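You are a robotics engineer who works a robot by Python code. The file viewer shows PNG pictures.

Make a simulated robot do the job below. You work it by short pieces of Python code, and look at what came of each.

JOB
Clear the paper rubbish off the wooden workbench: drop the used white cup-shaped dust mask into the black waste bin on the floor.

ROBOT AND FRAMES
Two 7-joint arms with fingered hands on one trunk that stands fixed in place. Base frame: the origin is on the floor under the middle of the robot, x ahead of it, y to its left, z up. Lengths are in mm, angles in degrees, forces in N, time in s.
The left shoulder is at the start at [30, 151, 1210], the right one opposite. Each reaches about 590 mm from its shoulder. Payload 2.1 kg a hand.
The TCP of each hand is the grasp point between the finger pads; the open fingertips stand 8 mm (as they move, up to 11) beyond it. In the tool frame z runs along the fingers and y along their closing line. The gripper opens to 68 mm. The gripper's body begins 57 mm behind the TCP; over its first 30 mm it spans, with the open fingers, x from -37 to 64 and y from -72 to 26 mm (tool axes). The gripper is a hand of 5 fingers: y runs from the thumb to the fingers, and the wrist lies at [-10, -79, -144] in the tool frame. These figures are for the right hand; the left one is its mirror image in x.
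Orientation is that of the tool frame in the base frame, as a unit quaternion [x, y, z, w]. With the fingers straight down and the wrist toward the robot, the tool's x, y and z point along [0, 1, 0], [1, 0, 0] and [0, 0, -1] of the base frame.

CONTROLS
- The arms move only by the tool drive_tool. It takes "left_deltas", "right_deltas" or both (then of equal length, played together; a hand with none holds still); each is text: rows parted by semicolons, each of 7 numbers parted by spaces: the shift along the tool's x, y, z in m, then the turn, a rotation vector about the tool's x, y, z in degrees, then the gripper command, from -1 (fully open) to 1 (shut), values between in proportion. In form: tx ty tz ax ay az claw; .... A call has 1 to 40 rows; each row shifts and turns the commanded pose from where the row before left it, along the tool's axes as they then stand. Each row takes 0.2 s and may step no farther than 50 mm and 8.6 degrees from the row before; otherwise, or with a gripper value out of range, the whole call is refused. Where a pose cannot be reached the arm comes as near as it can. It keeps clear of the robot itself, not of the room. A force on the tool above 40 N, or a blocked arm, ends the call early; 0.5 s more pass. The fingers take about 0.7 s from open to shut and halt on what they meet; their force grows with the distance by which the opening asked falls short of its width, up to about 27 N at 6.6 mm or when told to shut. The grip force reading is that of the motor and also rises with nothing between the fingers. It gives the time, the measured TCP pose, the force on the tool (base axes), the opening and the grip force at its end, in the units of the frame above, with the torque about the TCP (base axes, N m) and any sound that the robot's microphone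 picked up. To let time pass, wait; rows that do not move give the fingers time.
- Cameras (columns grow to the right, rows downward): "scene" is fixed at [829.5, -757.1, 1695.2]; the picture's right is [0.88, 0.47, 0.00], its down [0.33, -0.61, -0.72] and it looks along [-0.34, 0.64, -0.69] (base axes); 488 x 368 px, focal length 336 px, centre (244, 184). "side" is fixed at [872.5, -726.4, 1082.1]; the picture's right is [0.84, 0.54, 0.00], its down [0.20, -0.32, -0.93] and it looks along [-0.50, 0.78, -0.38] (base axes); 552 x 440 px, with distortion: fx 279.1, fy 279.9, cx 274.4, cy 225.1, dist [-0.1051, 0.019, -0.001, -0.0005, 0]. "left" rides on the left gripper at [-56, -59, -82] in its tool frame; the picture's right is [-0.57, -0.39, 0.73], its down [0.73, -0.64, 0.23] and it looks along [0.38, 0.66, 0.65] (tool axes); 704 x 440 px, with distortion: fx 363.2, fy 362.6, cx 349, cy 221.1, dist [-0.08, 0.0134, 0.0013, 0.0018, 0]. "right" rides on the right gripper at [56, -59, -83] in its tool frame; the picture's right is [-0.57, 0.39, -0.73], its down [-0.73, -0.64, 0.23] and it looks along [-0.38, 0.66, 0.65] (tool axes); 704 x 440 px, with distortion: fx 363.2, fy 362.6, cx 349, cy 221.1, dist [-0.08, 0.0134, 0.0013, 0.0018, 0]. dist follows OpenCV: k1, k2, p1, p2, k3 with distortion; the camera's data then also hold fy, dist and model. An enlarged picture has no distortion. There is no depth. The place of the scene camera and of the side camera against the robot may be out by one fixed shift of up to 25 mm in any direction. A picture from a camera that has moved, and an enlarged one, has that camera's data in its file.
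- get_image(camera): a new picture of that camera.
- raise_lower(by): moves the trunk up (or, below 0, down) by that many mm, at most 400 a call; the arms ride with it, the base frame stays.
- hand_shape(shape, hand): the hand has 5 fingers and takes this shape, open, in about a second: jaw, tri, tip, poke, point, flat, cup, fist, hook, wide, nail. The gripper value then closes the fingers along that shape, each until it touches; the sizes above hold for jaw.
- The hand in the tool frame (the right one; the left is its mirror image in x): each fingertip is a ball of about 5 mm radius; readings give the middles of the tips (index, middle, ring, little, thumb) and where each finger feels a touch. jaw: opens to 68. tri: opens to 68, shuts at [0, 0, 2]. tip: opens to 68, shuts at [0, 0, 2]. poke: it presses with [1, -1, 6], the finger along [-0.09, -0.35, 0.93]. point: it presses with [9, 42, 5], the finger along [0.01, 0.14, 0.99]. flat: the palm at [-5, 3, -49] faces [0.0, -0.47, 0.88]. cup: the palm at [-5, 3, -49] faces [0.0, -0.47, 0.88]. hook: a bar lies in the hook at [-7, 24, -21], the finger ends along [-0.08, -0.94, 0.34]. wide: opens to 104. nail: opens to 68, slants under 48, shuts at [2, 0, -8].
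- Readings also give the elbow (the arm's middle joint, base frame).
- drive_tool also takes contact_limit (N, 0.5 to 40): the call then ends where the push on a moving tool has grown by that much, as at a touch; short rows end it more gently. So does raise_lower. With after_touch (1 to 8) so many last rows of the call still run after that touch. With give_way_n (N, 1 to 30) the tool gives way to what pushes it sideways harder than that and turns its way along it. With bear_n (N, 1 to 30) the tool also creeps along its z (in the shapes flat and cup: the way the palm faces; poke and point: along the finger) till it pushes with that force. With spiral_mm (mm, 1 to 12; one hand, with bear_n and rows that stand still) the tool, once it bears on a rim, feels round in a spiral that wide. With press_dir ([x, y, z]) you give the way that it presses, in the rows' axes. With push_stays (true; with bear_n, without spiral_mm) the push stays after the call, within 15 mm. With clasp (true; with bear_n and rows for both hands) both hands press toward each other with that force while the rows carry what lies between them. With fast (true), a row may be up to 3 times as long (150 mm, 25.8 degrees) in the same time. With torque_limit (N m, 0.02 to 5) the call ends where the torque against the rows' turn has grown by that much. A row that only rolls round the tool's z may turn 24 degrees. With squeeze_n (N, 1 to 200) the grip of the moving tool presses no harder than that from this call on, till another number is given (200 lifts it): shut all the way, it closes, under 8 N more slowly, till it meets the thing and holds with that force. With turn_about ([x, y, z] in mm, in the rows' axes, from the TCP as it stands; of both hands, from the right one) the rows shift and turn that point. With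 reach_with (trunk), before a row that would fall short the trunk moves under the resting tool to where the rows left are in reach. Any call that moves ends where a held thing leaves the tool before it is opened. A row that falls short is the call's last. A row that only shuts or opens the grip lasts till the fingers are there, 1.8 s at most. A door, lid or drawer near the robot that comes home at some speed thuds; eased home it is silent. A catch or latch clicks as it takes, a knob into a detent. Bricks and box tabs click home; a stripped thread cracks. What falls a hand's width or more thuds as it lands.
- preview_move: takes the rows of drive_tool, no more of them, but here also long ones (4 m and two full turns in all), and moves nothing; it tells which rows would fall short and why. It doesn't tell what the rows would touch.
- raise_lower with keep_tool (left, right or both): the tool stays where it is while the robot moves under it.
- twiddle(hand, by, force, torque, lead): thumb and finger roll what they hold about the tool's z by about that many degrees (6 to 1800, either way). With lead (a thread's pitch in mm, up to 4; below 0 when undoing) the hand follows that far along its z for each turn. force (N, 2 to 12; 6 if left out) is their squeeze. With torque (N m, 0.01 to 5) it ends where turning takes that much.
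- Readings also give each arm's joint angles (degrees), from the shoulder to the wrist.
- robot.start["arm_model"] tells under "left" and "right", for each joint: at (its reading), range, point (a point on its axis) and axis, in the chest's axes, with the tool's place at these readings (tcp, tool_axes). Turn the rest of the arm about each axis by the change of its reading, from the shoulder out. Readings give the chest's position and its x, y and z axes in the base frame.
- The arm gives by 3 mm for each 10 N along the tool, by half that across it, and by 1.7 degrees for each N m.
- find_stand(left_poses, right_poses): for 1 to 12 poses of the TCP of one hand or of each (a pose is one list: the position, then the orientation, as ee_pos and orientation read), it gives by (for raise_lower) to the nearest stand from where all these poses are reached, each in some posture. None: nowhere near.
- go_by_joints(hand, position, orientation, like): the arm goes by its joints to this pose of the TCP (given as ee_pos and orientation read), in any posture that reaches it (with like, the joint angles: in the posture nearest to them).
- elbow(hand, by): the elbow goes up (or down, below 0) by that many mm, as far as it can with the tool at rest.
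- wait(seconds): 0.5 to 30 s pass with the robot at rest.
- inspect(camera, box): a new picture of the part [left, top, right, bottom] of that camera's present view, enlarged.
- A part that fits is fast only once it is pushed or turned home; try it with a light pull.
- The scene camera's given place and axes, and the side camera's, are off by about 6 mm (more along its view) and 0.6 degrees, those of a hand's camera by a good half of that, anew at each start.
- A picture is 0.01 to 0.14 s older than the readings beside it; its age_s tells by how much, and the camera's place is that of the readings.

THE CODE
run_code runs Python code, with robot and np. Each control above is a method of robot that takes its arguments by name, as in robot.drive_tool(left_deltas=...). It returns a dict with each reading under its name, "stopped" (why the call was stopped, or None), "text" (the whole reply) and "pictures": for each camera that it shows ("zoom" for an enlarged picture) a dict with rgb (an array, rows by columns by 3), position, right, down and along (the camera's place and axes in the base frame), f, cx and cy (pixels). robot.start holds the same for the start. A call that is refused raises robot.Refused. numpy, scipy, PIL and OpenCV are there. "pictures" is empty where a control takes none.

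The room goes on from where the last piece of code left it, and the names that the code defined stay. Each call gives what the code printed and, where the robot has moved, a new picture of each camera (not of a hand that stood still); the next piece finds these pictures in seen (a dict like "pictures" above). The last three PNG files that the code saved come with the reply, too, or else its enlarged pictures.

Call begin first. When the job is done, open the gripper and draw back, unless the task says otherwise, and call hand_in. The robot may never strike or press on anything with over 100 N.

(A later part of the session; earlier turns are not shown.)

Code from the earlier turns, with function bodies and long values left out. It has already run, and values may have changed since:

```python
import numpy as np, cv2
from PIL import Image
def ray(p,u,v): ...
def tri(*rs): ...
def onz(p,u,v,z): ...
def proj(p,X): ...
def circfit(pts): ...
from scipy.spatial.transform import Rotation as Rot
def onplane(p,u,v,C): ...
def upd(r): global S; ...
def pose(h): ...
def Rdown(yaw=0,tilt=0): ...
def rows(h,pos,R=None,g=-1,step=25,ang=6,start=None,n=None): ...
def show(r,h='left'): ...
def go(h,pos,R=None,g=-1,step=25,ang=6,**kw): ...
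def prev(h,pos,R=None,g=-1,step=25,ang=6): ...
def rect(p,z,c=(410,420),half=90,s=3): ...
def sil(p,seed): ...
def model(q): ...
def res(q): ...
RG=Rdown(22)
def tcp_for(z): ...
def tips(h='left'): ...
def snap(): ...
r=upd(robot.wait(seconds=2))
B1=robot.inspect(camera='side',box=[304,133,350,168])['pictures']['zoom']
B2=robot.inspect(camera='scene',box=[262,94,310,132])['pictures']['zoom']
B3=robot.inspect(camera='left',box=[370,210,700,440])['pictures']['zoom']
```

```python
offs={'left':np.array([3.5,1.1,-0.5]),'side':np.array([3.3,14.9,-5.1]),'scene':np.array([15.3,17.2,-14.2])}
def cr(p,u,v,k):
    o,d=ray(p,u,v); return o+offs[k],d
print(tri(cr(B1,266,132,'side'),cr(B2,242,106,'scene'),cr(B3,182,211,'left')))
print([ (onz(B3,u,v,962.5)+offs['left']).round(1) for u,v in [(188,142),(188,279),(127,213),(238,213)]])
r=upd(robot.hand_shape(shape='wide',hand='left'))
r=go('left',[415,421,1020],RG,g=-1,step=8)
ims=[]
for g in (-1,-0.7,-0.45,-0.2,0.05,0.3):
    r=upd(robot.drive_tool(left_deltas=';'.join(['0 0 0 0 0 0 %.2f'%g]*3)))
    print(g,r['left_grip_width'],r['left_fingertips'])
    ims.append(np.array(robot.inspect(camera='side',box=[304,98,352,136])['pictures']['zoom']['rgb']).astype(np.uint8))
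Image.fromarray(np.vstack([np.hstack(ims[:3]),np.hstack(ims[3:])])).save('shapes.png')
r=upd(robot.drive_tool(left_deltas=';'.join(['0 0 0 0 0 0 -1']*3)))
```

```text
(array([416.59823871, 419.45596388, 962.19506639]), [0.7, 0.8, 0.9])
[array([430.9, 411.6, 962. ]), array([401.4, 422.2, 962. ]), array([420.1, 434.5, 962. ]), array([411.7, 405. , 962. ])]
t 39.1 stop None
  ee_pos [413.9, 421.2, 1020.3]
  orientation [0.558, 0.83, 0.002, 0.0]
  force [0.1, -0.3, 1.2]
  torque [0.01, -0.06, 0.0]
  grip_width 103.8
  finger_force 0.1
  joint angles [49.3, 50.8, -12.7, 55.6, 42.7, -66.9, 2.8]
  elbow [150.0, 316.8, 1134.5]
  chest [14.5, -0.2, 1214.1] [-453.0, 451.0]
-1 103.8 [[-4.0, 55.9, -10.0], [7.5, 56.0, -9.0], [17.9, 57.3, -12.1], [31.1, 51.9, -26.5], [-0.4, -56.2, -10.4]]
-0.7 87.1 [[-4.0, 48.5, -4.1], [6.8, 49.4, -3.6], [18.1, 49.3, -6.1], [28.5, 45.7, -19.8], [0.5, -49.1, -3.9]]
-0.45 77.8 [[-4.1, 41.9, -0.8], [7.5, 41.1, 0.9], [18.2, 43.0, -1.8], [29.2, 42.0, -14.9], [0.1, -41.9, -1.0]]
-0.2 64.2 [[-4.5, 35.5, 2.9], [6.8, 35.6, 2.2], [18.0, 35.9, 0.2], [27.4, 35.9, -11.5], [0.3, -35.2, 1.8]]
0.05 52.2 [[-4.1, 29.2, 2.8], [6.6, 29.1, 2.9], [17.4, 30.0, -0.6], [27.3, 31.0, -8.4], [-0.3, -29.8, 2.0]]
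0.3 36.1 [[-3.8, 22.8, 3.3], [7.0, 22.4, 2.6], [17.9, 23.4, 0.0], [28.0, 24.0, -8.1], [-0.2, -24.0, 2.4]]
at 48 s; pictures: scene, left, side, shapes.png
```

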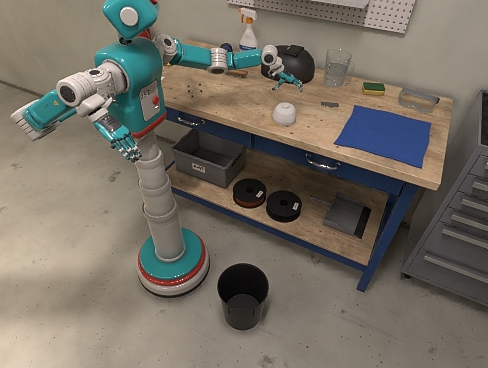

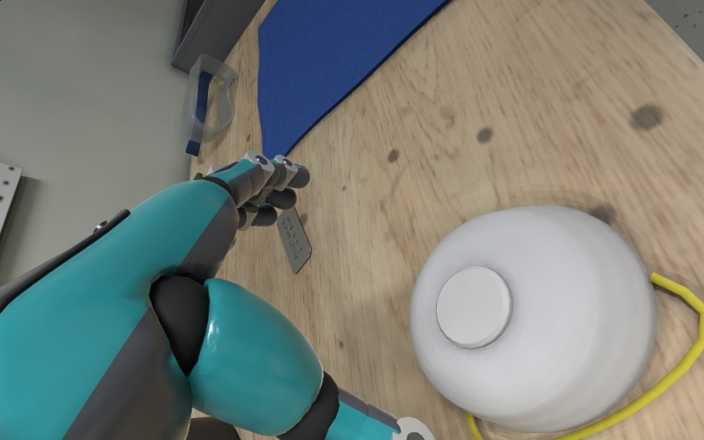

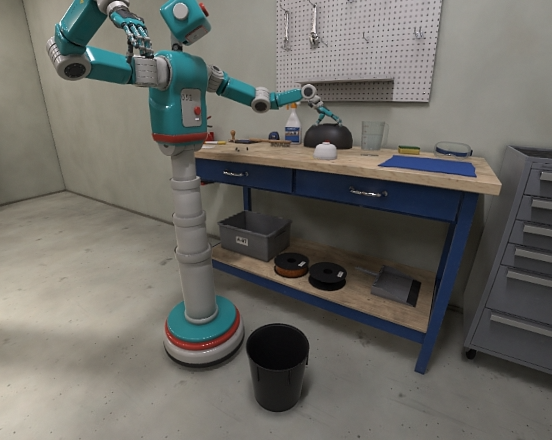

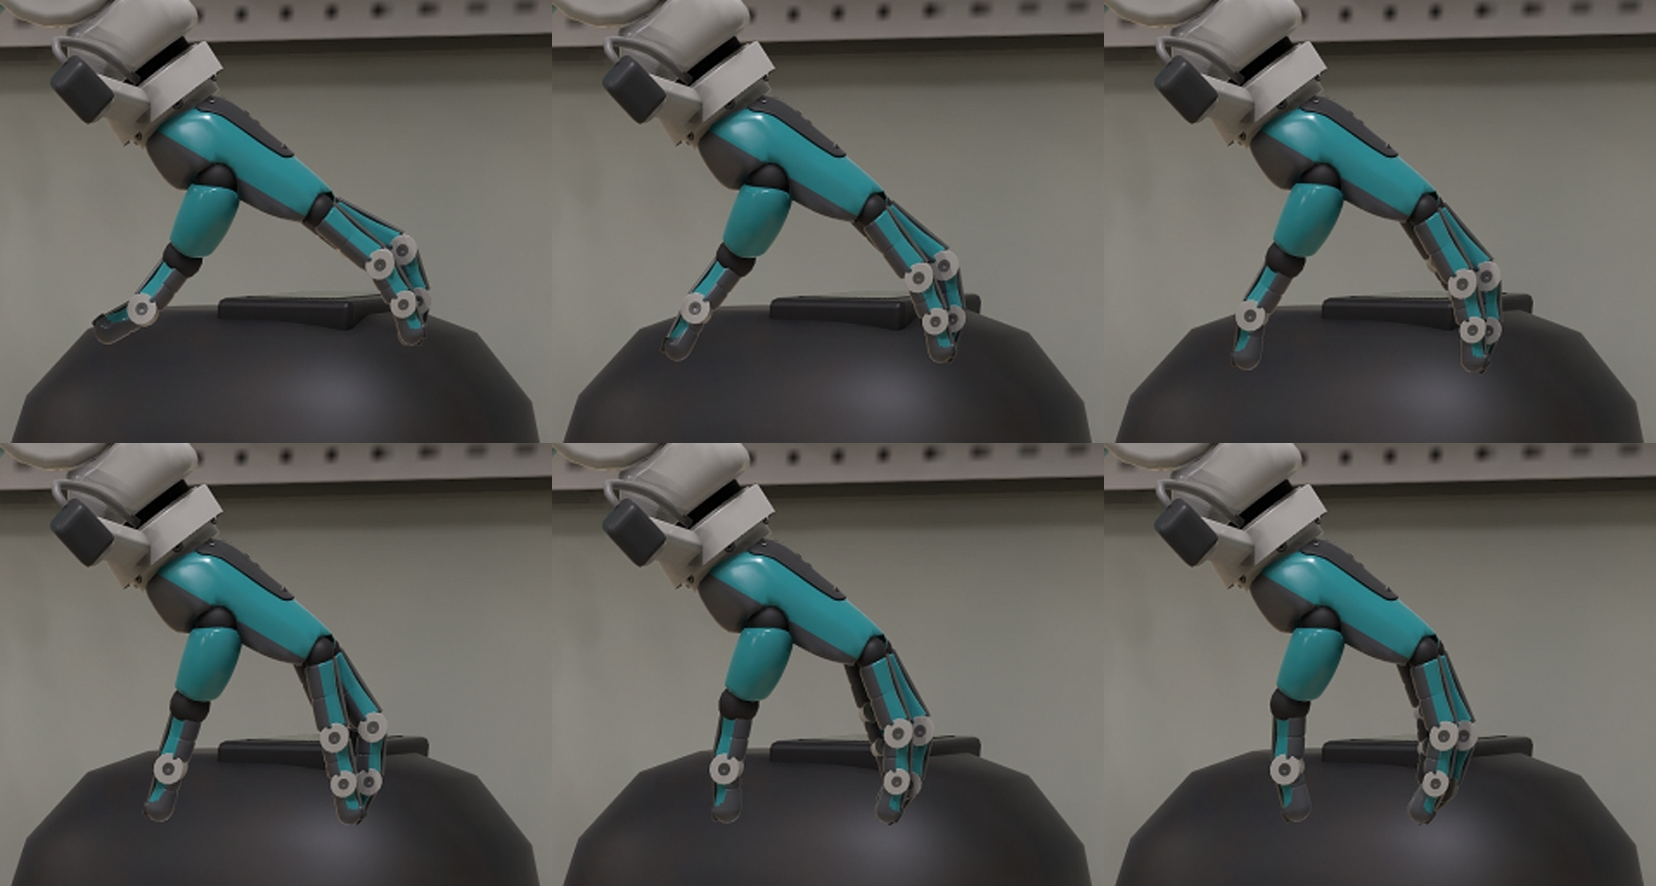

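```python
RG2=Rdown(21)
MC=np.array([416.3,419.5,0.])
def tcp2(z):
    p=MC-RG2.apply([3,4,0]); p[2]=z; return p
r=go('left',tcp2(965),RG2,step=12)
r=go('left',tcp2(948),RG2,step=6)
print(tcp2(948))
r=go('left',tcp2(924),RG2,step=3,contact_limit=2.5)
print(r.get('left_touch'),r['left_fingertips'])
snap()
```

```text
t 49.7 stop None
  ee_pos [414.4, 417.0, 963.4]
  orientation [0.565, 0.825, -0.002, 0.003]
  force [0.0, -0.6, 0.2]
  torque [0.01, 0.03, -0.02]
  grip_width 103.4
  finger_force 0.1
  joint angles [44.6, 46.7, -12.4, 48.2, 43.4, -56.3, -1.2]
  elbow [149.5, 304.7, 1115.2]
  chest [14.7, -0.3, 1214.1] [-453.0, 451.0]
t 50.7 stop None
  ee_pos [413.9, 415.7, 949.5]
  orientation [0.569, 0.822, 0.0, -0.002]
  force [0.2, 0.3, -0.5]
  torque [-0.01, 0.0, 0.01]
  grip_width 103.4
  finger_force 0.1
  joint angles [44.6, 45.1, -12.8, 44.6, 43.2, -53.1, -3.2]
  elbow [153.5, 300.2, 1112.4]
  chest [14.6, -0.4, 1214.1] [-453.0, 451.0]
[413.64078214 415.26578692 948.        ]
t 53.3 stop stopped in row 9 (left hand): the force on the tool changed by as much as was asked; the commanded pose now lies on the row's line, as far along as the tool got
  ee_pos [413.0, 414.2, 925.9]
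  orientation [0.565, 0.825, -0.001, -0.002]
  force [0.2, 0.2, 0.6]
  torque [0.0, 0.04, -0.02]
  grip_width 104.2
  finger_force 0.0
  joint angles [45.8, 42.3, -13.1, 36.9, 43.4, -47.6, -6.7]
  elbow [158.8, 293.3, 1110.9]
  chest [14.5, -0.5, 1214.1] [-453.0, 451.0]
[None, None, None, None, [0.5, -38.6, -14.4]] [[-3.6, 55.7, -10.3], [6.9, 55.7, -9.1], [18.0, 57.2, -12.0], [31.5, 52.0, -26.7], [0.4, -56.3, -10.3]]
at 53 s; pictures: scene, left, side, 109_zoom.png, 110_zoom.png, 111_zoom.png
```

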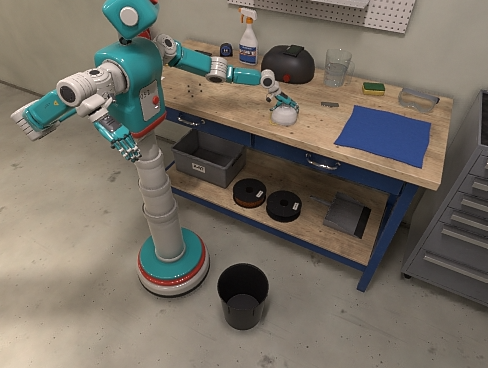

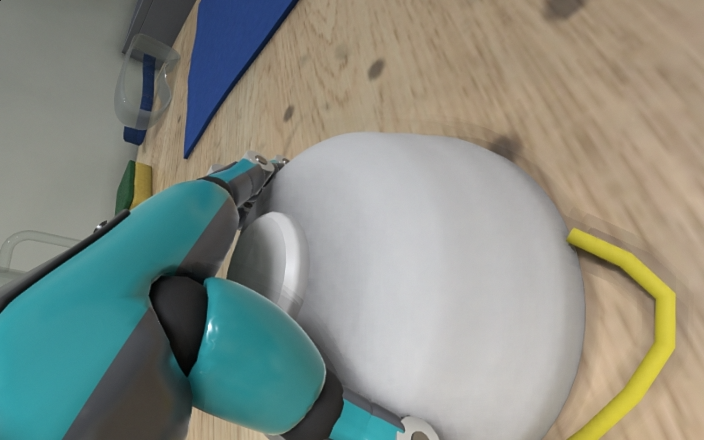

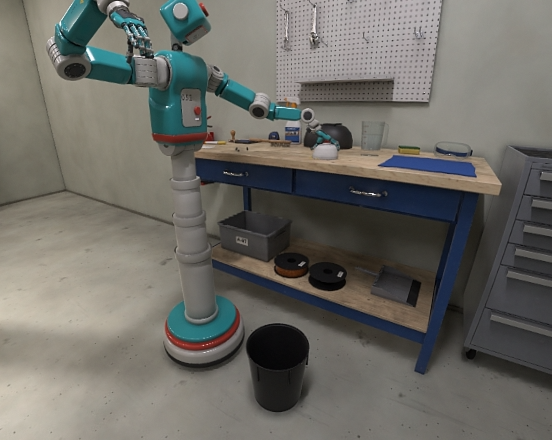

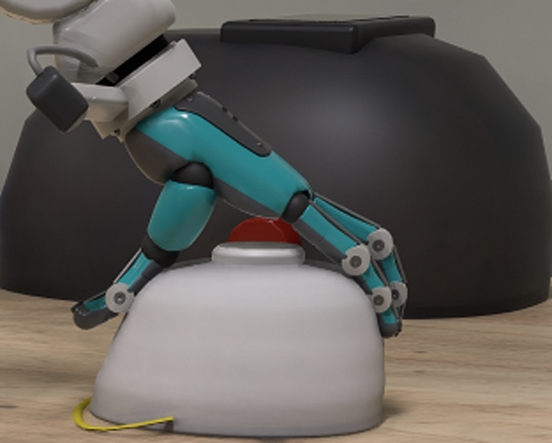

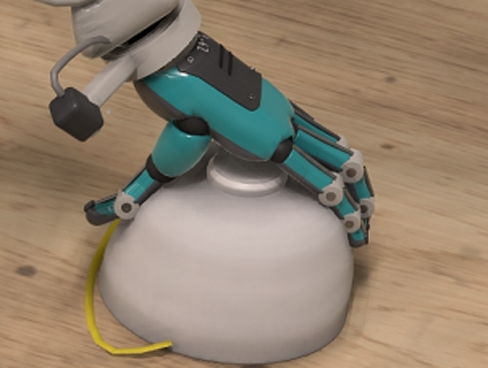

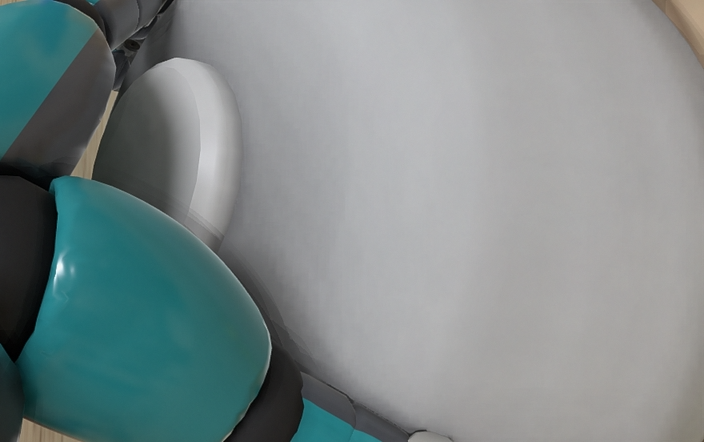

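```python
r=upd(robot.drive_tool(left_deltas=';'.join(['0 0 0 0 0 0 1']*4),squeeze_n=6)); print(r['text'][:700])
for i in range(3):
    r=upd(robot.wait(seconds=1.5)); print(r['left_grip_width'],r['left_finger_force'],r.get('left_touch'),r['left_mean force'])
print(r['left_fingertips'])
snap()
```

```text
time_s: 54.5
left_ee_pos: [415.0, 413.8, 926.4]
left_orientation: [0.565, 0.825, 0.0, -0.001]
left_force: [1.2, 0.7, 2.9]
left_mean force: [-0.05, -0.12, 2.3]
left_torque: [-0.01, -0.01, 0.02]
left_grip_width: 98.9
left_finger_force: 5.0
left_shape: wide
left_fingertips: [[-4.3, 53.7, -7.6], [7.3, 53.7, -7.9], [16.9, 52.4, -9.6], [29.0, 46.0, -19.1], [-0.4, -52.9, -7.5]]
left_touch: [[-3.9, 49.1, -15.1], [7.3, 51.5, -8.0], -, [27.0, 33.7, -24.5], [0.6, -39.2, -16.9]]
left_joint angles: [46.1, 42.2, -13.2, 36.7, 43.2, -47.5, -6.7]
left_elbow: [161.2, 292.4, 1107.7]
right_ee_pos: [299.0, -333.4, 1198.3]
right_orientation: [0.706, 0.708, 0.002, 0.0]
right_force: [0.2, -0.3, 0.1]
right_mean forc
97.9 5.4 [[-4.0, 45.4, -15.1], [6.9, 49.0, -5.8], None, [26.4, 42.1, -15.3], [2.7, -36.2, -15.6]] [0.24, -0.17, 2.74]
97.5 5.3 [[-3.5, 45.0, -15.7], None, None, [26.7, 41.5, -14.3], [1.9, -35.6, -16.7]] [0.24, 0.09, 2.5]
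97.0 5.1 [[-3.5, 44.5, -15.2], None, None, [27.2, 39.6, -14.8], [2.2, -35.9, -15.4]] [-0.05, -0.02, 2.17]
[[-3.1, 51.9, -5.7], [7.8, 51.2, -5.6], [16.9, 52.4, -9.6], [28.4, 44.1, -16.4], [-0.2, -51.7, -7.3]]
at 59 s; pictures: scene, left, side, 117_zoom.png, 118_zoom.png, 119_zoom.png
```

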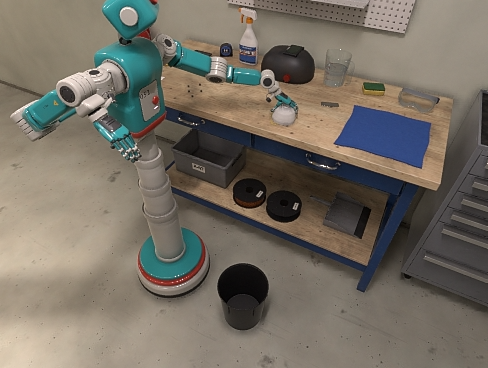

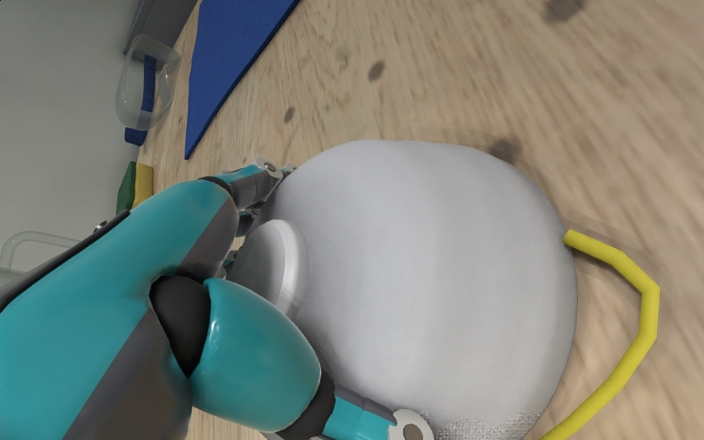

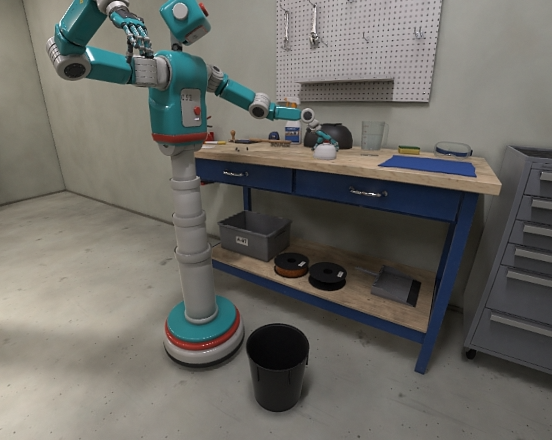

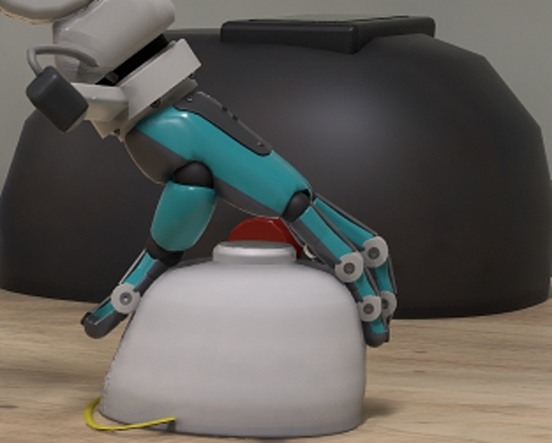

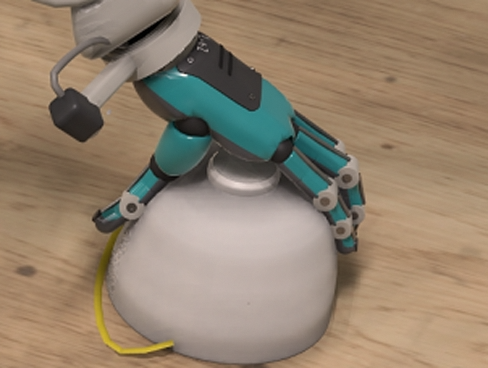

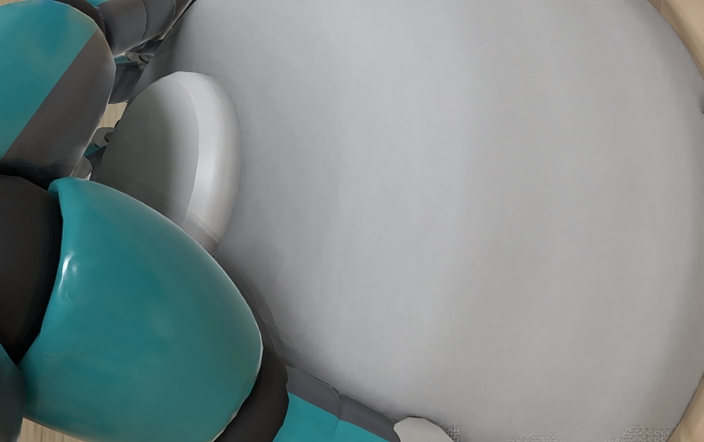

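```python
r=upd(robot.drive_tool(left_deltas=';'.join(['0 0 0 0 0 0 1']*4),squeeze_n=12)); print(r['text'][:600])
for i in range(4):
    r=upd(robot.wait(seconds=1.5)); print(r['left_grip_width'],r['left_finger_force'],r.get('left_touch'),r['left_mean force'])
print(r['left_fingertips'])
snap()
```

```text
time_s: 59.9
left_ee_pos: [414.9, 413.9, 926.2]
left_orientation: [0.566, 0.825, 0.001, -0.001]
left_force: [-0.6, -0.1, 2.0]
left_mean force: [-0.09, -0.16, 1.98]
left_torque: [-0.02, 0.01, 0.03]
left_grip_width: 97.4
left_finger_force: 5.0
left_shape: wide
left_fingertips: [[-3.8, 51.3, -6.7], [7.8, 51.2, -5.6], [16.9, 52.4, -9.6], [28.4, 44.1, -16.4], [-0.2, -51.7, -7.3]]
left_touch: [[-4.2, 44.9, -15.8], -, -, [27.8, 40.7, -15.0], [2.5, -35.8, -16.1]]
left_joint angles: [46.0, 42.2, -13.2, 36.7, 43.3, -47.5, -6.7]
left_elbow: [161.2, 292.4, 1107.7]
right_ee_pos: [298.9, -333.3, 1198.4]
rig
97.4 4.7 [[-4.3, 45.0, -14.9], None, None, [27.1, 41.7, -15.1], [2.2, -36.2, -16.1]] [0.04, -0.21, 1.95]
97.4 4.6 [[-3.5, 45.0, -14.1], None, None, [27.4, 41.4, -15.1], [1.8, -36.3, -16.5]] [-0.04, 0.28, 2.06]
96.1 5.0 [[-3.4, 45.0, -15.5], None, None, [26.7, 40.5, -15.3], [1.6, -35.8, -16.2]] [-0.3, 0.03, 2.18]
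96.1 5.1 [[-2.7, 44.2, -16.1], [6.9, 46.5, -4.3], None, [27.4, 40.3, -14.7], [1.8, -36.1, -14.8]] [0.28, 0.16, 1.83]
[[-3.7, 51.8, -6.8], [7.8, 50.7, -4.9], [16.9, 52.4, -9.6], [28.4, 43.2, -16.2], [-0.1, -51.2, -5.6]]
at 66 s; pictures: scene, side, 126_zoom.png, 127_zoom.png, 128_zoom.png
```

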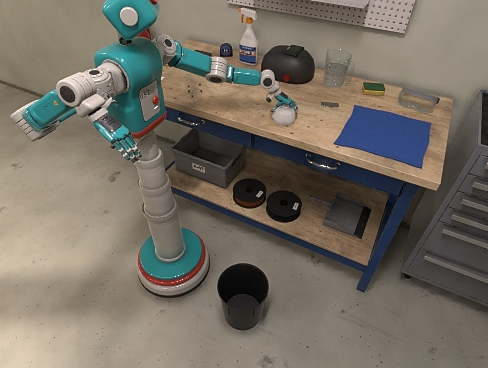

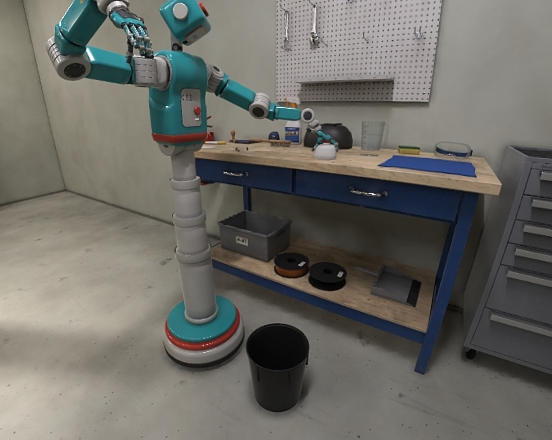

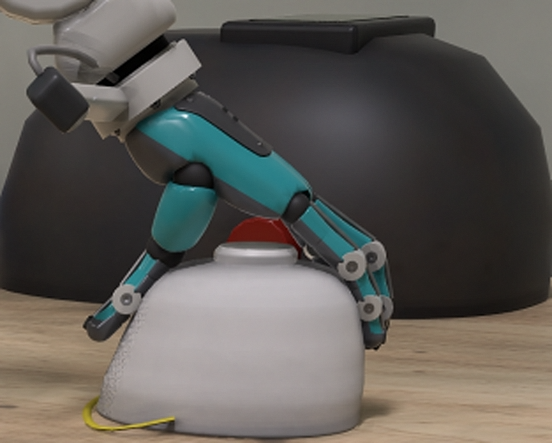

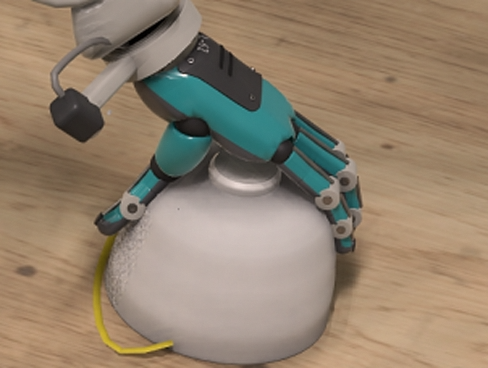

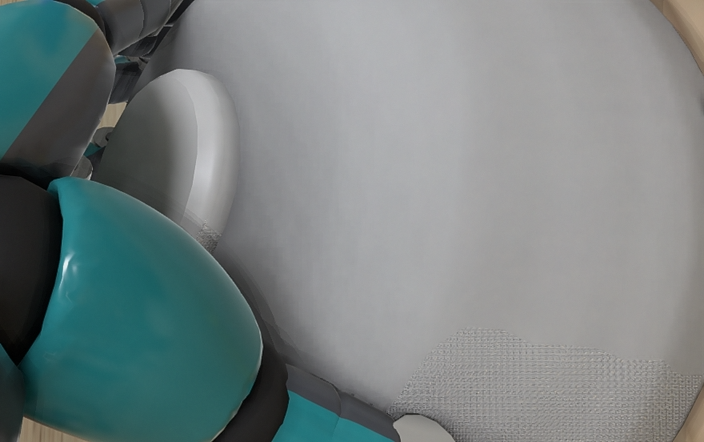

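```python
r=upd(robot.drive_tool(left_deltas=';'.join(['0 0 -0.002 0 0 0 1']*5))); print(r['text'][:600]); print(r['stopped'])
for i in range(4):
    r=upd(robot.wait(seconds=1.5)); print(r['left_grip_width'],r['left_finger_force'],r.get('left_touch'),r['left_mean force'])
print(r['left_fingertips'])
snap()
```

```text
time_s: 67.4
left_ee_pos: [413.1, 415.2, 934.4]
left_orientation: [0.566, 0.824, 0.001, -0.003]
left_force: [-0.5, 0.1, 0.5]
left_torque: [0.0, -0.01, -0.03]
left_grip_width: 94.2
left_finger_force: 5.4
left_shape: wide
left_fingertips: [[-4.1, 48.7, -5.0], [8.5, 49.4, -4.3], [16.9, 52.4, -9.6], [28.1, 42.6, -16.8], [-0.1, -51.2, -5.6]]
left_touch: [[-3.8, 43.1, -10.7], [7.0, 45.8, -3.3], -, -, [1.7, -37.1, -13.8]]
left_joint angles: [44.2, 43.8, -12.8, 41.8, 42.9, -50.3, -4.0]
left_elbow: [157.7, 297.5, 1109.5]
right_ee_pos: [298.9, -332.9, 1198.5]
right_orientation: [0.706, 0.708, 0.002, 0.0
None
81.9 12.2 [[-3.3, 39.7, -6.4], [7.2, 41.3, -0.4], None, None, [-0.5, -41.9, -2.6]] [-0.19, -0.03, -0.03]
74.4 12.2 [[-2.2, 35.3, -1.6], [9.4, 35.4, 1.9], None, None, [-0.2, -37.1, 1.3]] [-0.11, 0.05, 0.11]
62.6 12.4 [[-2.6, 30.6, -2.6], [7.4, 32.0, 3.1], None, None, [-0.1, -32.2, -0.6]] [-0.45, 0.11, 1.35]
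60.9 12.0 [[-3.8, 28.8, 1.3], [7.4, 30.3, 3.0], [17.0, 27.9, 0.7], None, [0.0, -31.0, 0.3]] [-0.59, -0.02, 1.56]
[[-4.1, 33.9, 2.7], [8.7, 33.0, 3.1], [17.6, 32.0, 0.4], [28.1, 39.4, -14.0], [0.3, -34.4, 2.3]]
at 73 s; pictures: scene, left, side, 135_zoom.png, 136_zoom.png, 137_zoom.png
```

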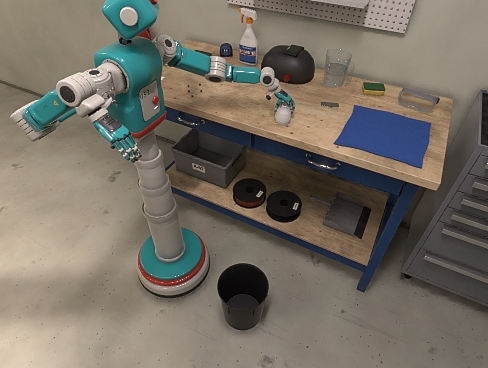

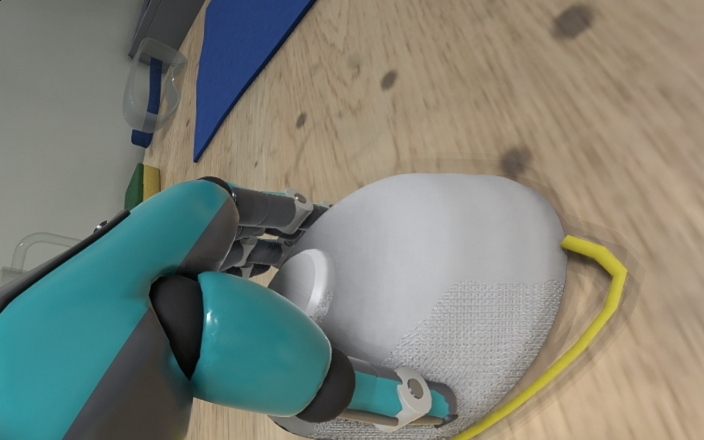

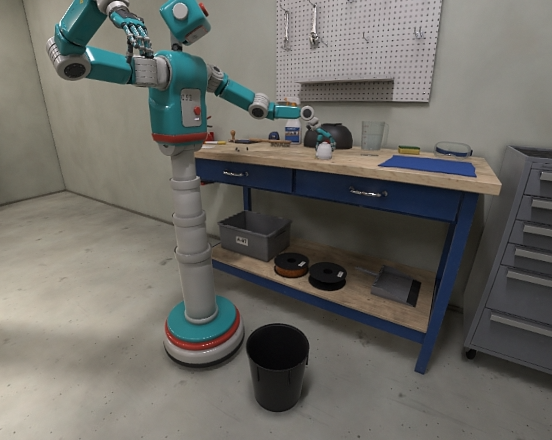

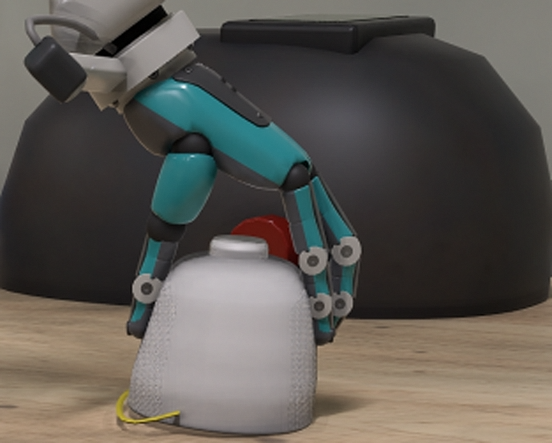

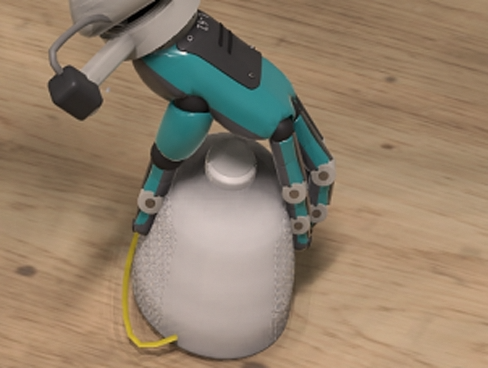

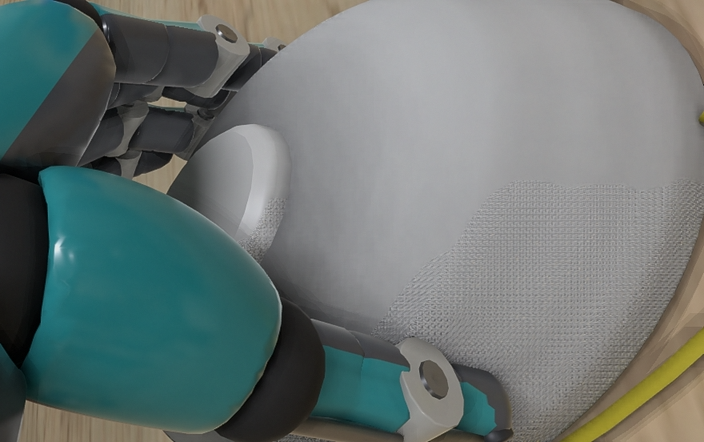

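```python
r=upd(robot.drive_tool(left_deltas=';'.join(['0 0 -0.004 0 0 0 1']*5))); print(r['left_ee_pos'],r['stopped'])
for i in range(5):
    r=upd(robot.wait(seconds=2)); print(r['left_grip_width'],r['left_finger_force'],r.get('left_touch'),r['left_mean force'])
print(r['left_fingertips'])
snap()
```

```text
[413.8, 413.4, 955.4] None
59.8 11.9 [[-3.4, 30.3, 2.1], [7.6, 29.5, 3.4], [17.8, 28.2, 0.9], None, [0.6, -29.7, 3.5]] [-0.16, -0.24, -0.03]
59.8 12.2 [[-2.8, 30.1, 1.3], [8.1, 29.4, 3.7], [17.3, 29.0, 1.3], None, [0.1, -29.5, 3.3]] [0.0, 0.01, 0.0]
59.8 12.4 [[-3.7, 29.6, 1.7], [7.8, 30.7, 3.0], [18.4, 28.7, 0.5], None, [0.0, -29.2, 3.0]] [-0.08, 0.05, -0.27]
59.8 11.6 [[-2.7, 30.3, 2.6], [7.8, 30.1, 2.8], [18.1, 28.5, 0.5], None, [-0.6, -28.4, 3.0]] [0.0, -0.13, -0.29]
59.7 12.0 [[-2.7, 30.6, 2.1], [7.7, 29.3, 3.3], [17.1, 28.7, 1.9], None, [0.3, -28.7, 3.2]] [-0.08, 0.08, -0.3]
[[-2.6, 32.8, 2.6], [8.7, 33.0, 3.1], [17.6, 31.2, 1.0], [28.1, 39.4, -14.0], [-0.7, -31.5, 2.9]]
at 85 s; pictures: scene, left, side, 145_zoom.png, 146_zoom.png, 147_zoom.png
```

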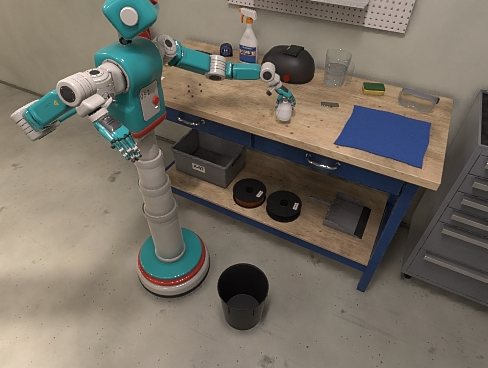

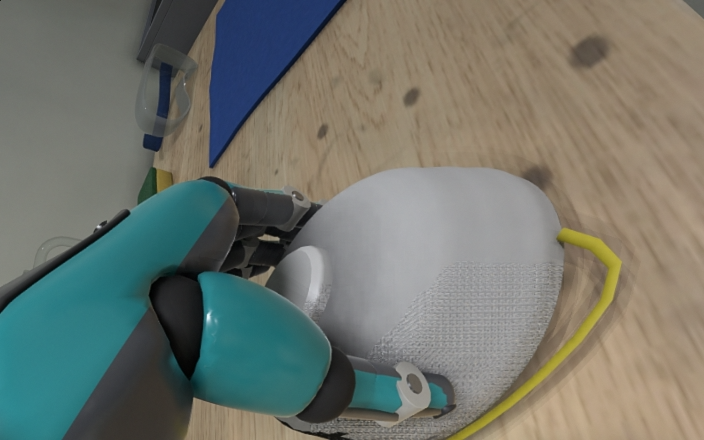

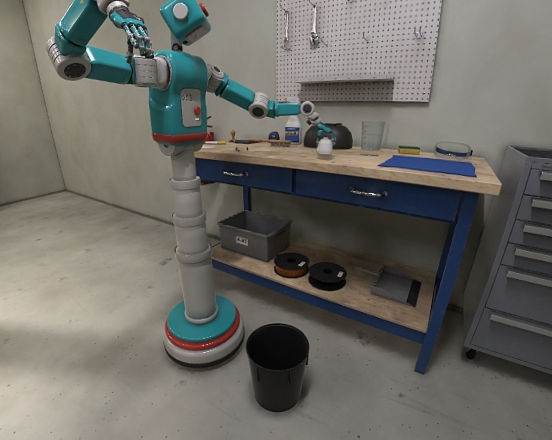

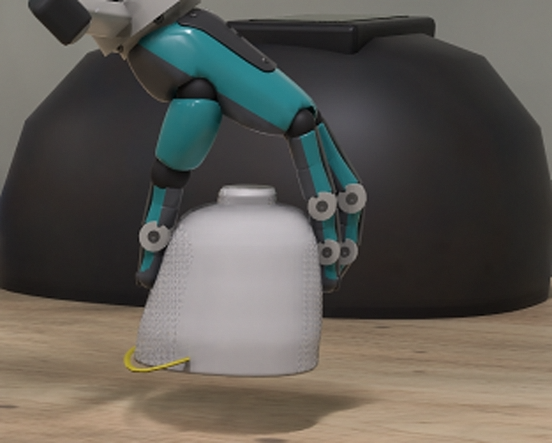

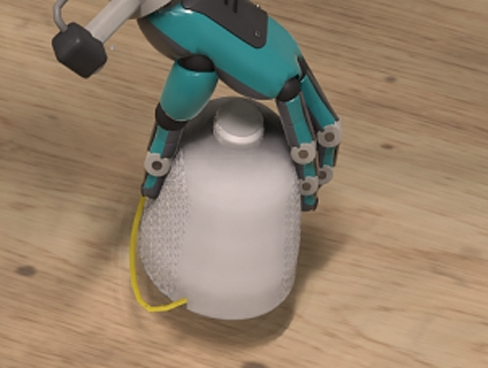

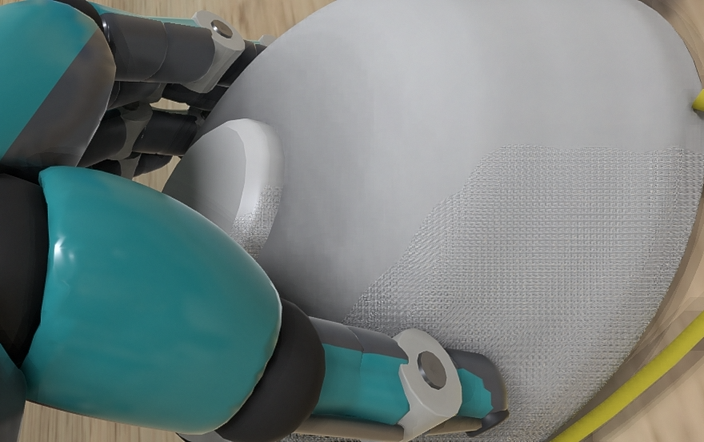

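```python
def smooth(h,pos,R,g,n):
    p0,R0=pose(h); pos=np.array(pos,float); rv=(R0.inv()*R).as_rotvec(); out=[]
    s=(1-np.cos(np.linspace(0,np.pi,n+1)))/2
    for i in range(n):
        Ri=R0*Rot.from_rotvec(rv*s[i]); ds=s[i+1]-s[i]
        out.append(' '.join('%.5f'%x for x in [*(Ri.inv().apply((pos-p0)*ds)/1000),*np.degrees(rv*ds),g]))
    return ';'.join(out)
def gos(h,pos,R,g,n,**kw):
    r=upd(robot.drive_tool(**{h+'_deltas':smooth(h,pos,R,g,n)},**kw)); show(r,h); print('  touch',r.get(h+'_touch')); return r
r=gos('left',[425,375,965],Rdown(12),1,8)
r=gos('left',[428,370,1000],Rdown(10),1,6)
a=robot.inspect(camera='left',box=[250,140,650,440])
```

```text
t 86.7 stop None
  ee_pos [422.7, 375.7, 966.7]
  orientation [0.629, 0.777, -0.001, 0.003]
  force [0.1, 0.5, -0.5]
  torque [0.01, 0.0, -0.04]
  grip_width 59.5
  finger_force 12.3
  joint angles [41.3, 45.2, -12.9, 57.6, 45.2, -59.4, -2.8]
  elbow [148.9, 300.3, 1104.1]
  chest [14.6, -0.5, 1214.1] [-453.0, 451.0]
  touch [[-2.5, 30.0, 2.0], [7.8, 29.9, 2.4], [16.6, 29.3, 1.4], None, [-0.3, -29.1, 2.8]]
t 88.4 stop None
  ee_pos [429.7, 369.4, 998.2]
  orientation [0.643, 0.766, 0.0, -0.002]
  force [0.0, -0.5, 0.1]
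  torque [-0.01, -0.01, -0.02]
  grip_width 59.5
  finger_force 11.3
  joint angles [45.7, 46.4, -13.7, 60.7, 45.4, -66.0, -2.9]
  elbow [154.1, 304.8, 1116.4]
  chest [14.7, -0.5, 1214.1] [-453.0, 451.0]
  touch [[-2.7, 30.5, 2.0], [7.4, 30.2, 3.1], [16.8, 28.3, 1.1], None, [0.2, -28.5, 2.9]]
at 88 s; pictures: scene, left, side, 151_zoom.png
```

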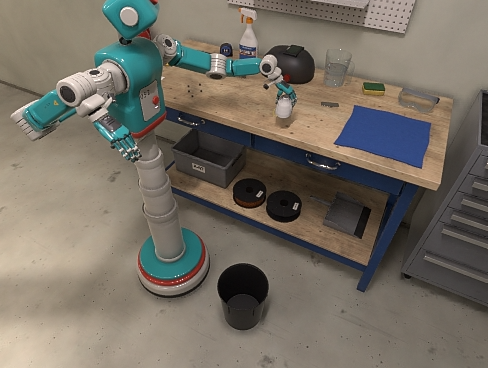

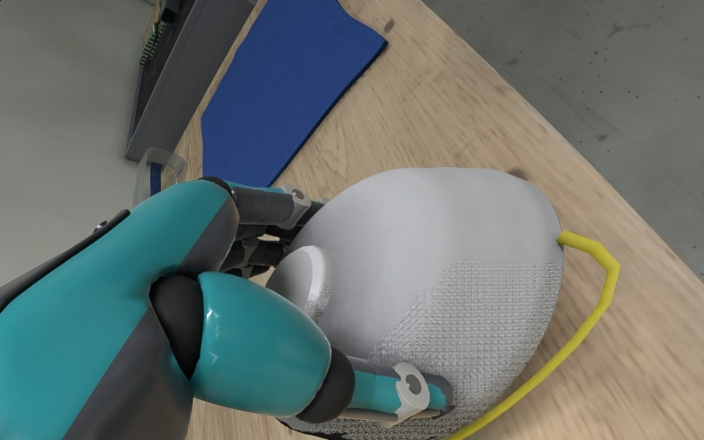

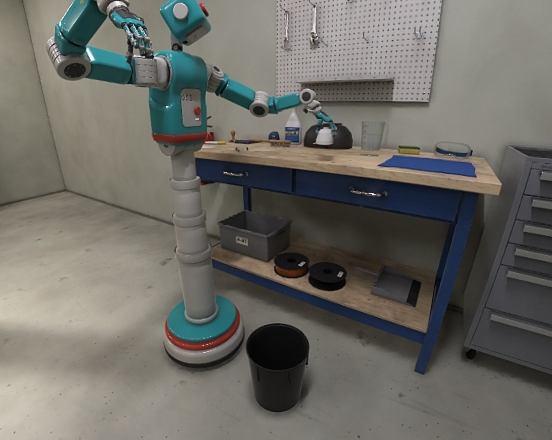

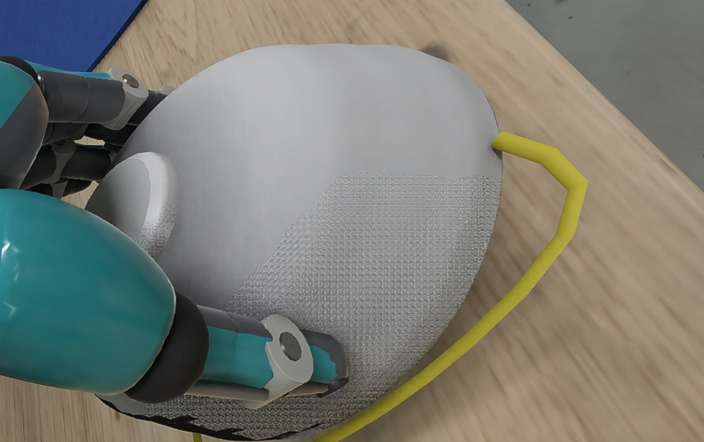

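```python
print(robot.preview_move(left_deltas=smooth('left',[460,-50,1000],Rdown(-20),1,32))['text'])
r=gos('left',[460,-50,1000],Rdown(-20),1,32)
print(r['right_ee_pos'],r['right_elbow'])
```

```text
every row is in reach
left fingertips at the last pose, as now bent (base frame): [[490.0, -65.0, 997.0], [494.0, -53.0, 997.0], [496.0, -43.0, 999.0], [506.0, -37.0, 1014.0], [430.0, -39.0, 997.0]]
t 96.1 stop None
  ee_pos [459.0, -49.1, 998.3]
  orientation [0.82, 0.572, 0.0, -0.001]
  force [0.1, -0.9, 0.6]
  torque [0.02, -0.02, 0.02]
  grip_width 58.7
  finger_force 12.1
  joint angles [65.1, -3.0, -54.1, 55.6, 29.6, -67.1, 26.9]
  elbow [229.5, 119.2, 1124.3]
  chest [15.1, -3.3, 1212.9] [-453.0, 451.0]
  touch [[-3.0, 29.7, 2.7], [8.3, 30.3, 3.0], [16.8, 28.7, 1.5], None, [-0.4, -28.6, 3.6]]
[298.6, -333.1, 1198.3] [47.9, -366.7, 1226.8]
at 96 s; pictures: scene, left, side
```

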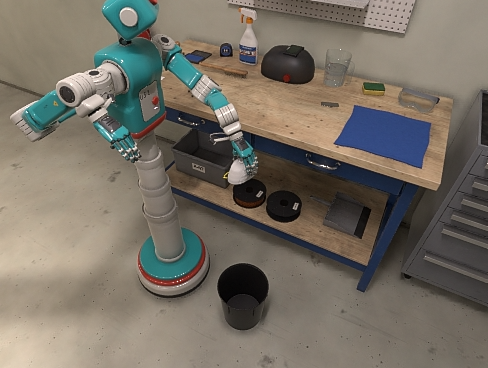

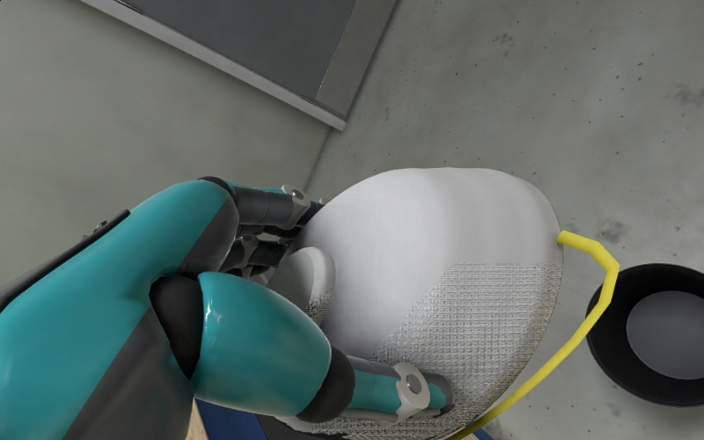

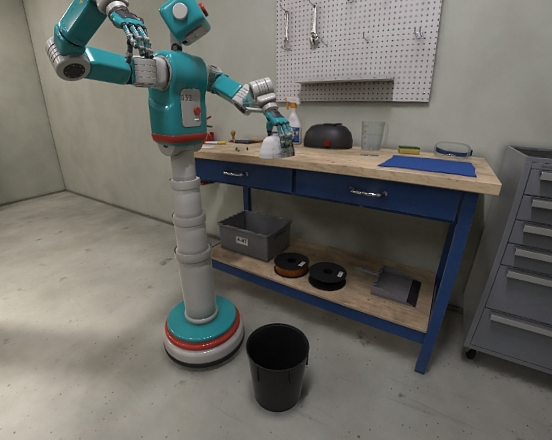

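```python
V5=robot.get_image(camera='left')['pictures']['left']
for z in (260,275,290): print(z,circfit([onz(V5,u,v,z) for u,v in [(655,264),(620,272),(588,345),(603,375),(640,398),(690,407),(700,272)]]))
r=upd(robot.raise_lower(by=-230,contact_limit=10)); show(r); print(r.get('left_touch'),r['chest axes'],r['right_ee_pos'])
```

```text
260 (array([463.3, -42.9, 121. ]), 1.6)
275 (array([461.9, -43.6, 118.8]), 1.6)
290 (array([460.4, -44.3, 116.6]), 1.6)
t 110.9 stop None
  ee_pos [459.8, -48.0, 770.4]
  orientation [0.82, 0.572, 0.0, -0.002]
  force [0.3, 0.9, 0.1]
  torque [0.03, 0.03, -0.03]
  grip_width 58.7
  finger_force 11.6
  joint angles [58.8, -6.3, -38.7, 69.6, 13.9, -77.6, 20.7]
  elbow [231.8, 113.5, 858.0]
  chest [37.8, -2.2, 986.9] [-223.0, 681.0]
[[-3.0, 29.8, 2.2], [7.9, 29.9, 3.6], [17.1, 28.4, 1.4], None, [0.2, -28.8, 2.4]] [[0.9879, 0.0003, -0.1552], [0.0, 1.0, 0.0022], [0.1552, -0.0022, 0.9879]] [299.6, -332.9, 968.6]
at 111 s; pictures: scene, right, left, side
```

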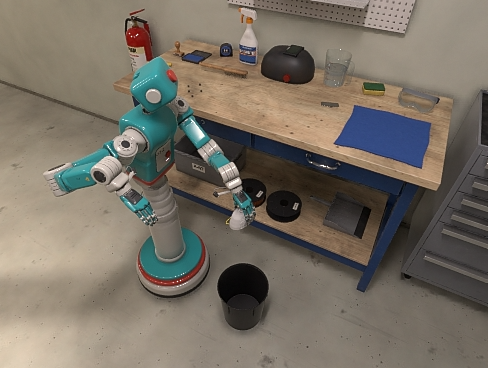

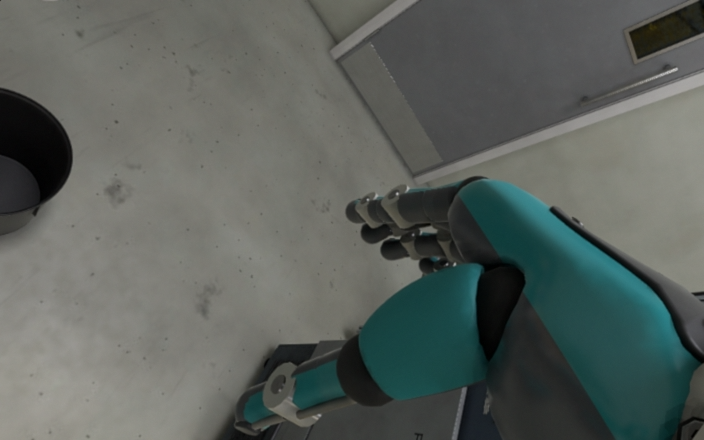

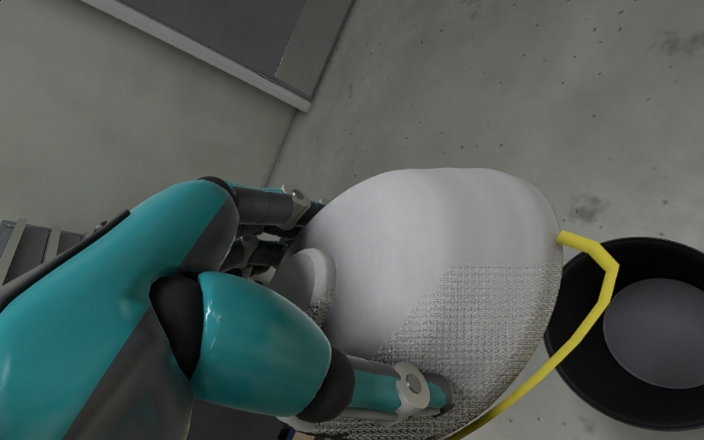

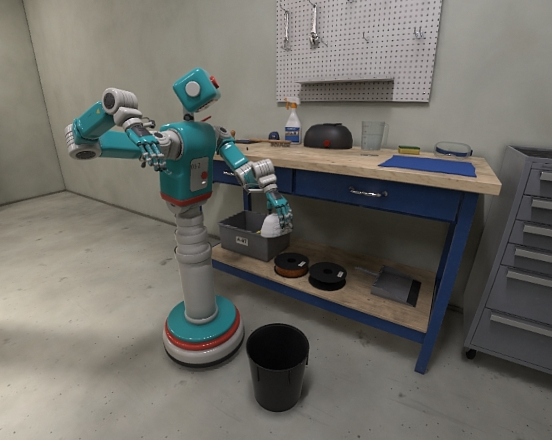

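```python
r=upd(robot.raise_lower(by=-190,contact_limit=10)); show(r); print(r.get('left_touch'),r['chest axes'],r['right_ee_pos'],r['right_elbow'])
for z in (480,440,400,360): 
    print(z); prev('left',[460,-48,z],Rdown(-20),g=1,step=20)
```

```text
t 123.4 stop None
  ee_pos [458.0, -49.4, 580.1]
  orientation [0.82, 0.572, 0.0, -0.001]
  force [0.4, 0.7, -0.7]
  torque [0.01, 0.01, 0.0]
  grip_width 58.7
  finger_force 12.3
  joint angles [56.5, -10.9, -30.8, 85.0, 2.4, -87.2, 15.0]
  elbow [234.9, 98.3, 638.7]
  chest [71.7, -2.4, 794.4] [-33.0, 871.0]
[[-2.9, 30.0, 3.3], [7.4, 30.0, 3.1], [17.5, 29.2, 0.2], None, [-0.6, -29.6, 2.4]] [[0.9508, 0.0007, -0.3099], [0.0, 1.0, 0.0021], [0.3099, -0.002, 0.9508]] [298.0, -334.3, 778.0] [22.2, -351.5, 858.7]
480
every row is in reach
left fingertips at the last pose, as now bent (base frame): [[492.0, -62.0, 477.0], [496.0, -52.0, 477.0], [498.0, -42.0, 479.0], [509.0, -35.0, 494.0], [433.0, -39.0, 477.0]]
440
every row is in reach
left fingertips at the last pose, as now bent (base frame): [[492.0, -62.0, 437.0], [497.0, -52.0, 437.0], [498.0, -42.0, 439.0], [509.0, -35.0, 454.0], [433.0, -39.0, 437.0]]
400
every row is in reach
left fingertips at the last pose, as now bent (base frame): [[492.0, -62.0, 397.0], [497.0, -52.0, 397.0], [498.0, -42.0, 399.0], [509.0, -35.0, 414.0], [433.0, -39.0, 397.0]]
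360
left hand would fall short: row 11, 12 (row 11: the arm is stretched; short by 14.0 mm and 0.0 degrees; no clear posture reaches the last pose from here; with reach_with the robot looks for a place from which the rows are in reach)
left fingertips at the last pose, as now bent (base frame): [[492.0, -62.0, 358.0], [497.0, -52.0, 358.0], [498.0, -42.0, 360.0], [509.0, -35.0, 375.0], [433.0, -39.0, 357.0]]
at 123 s; pictures: scene, right, left, side
```

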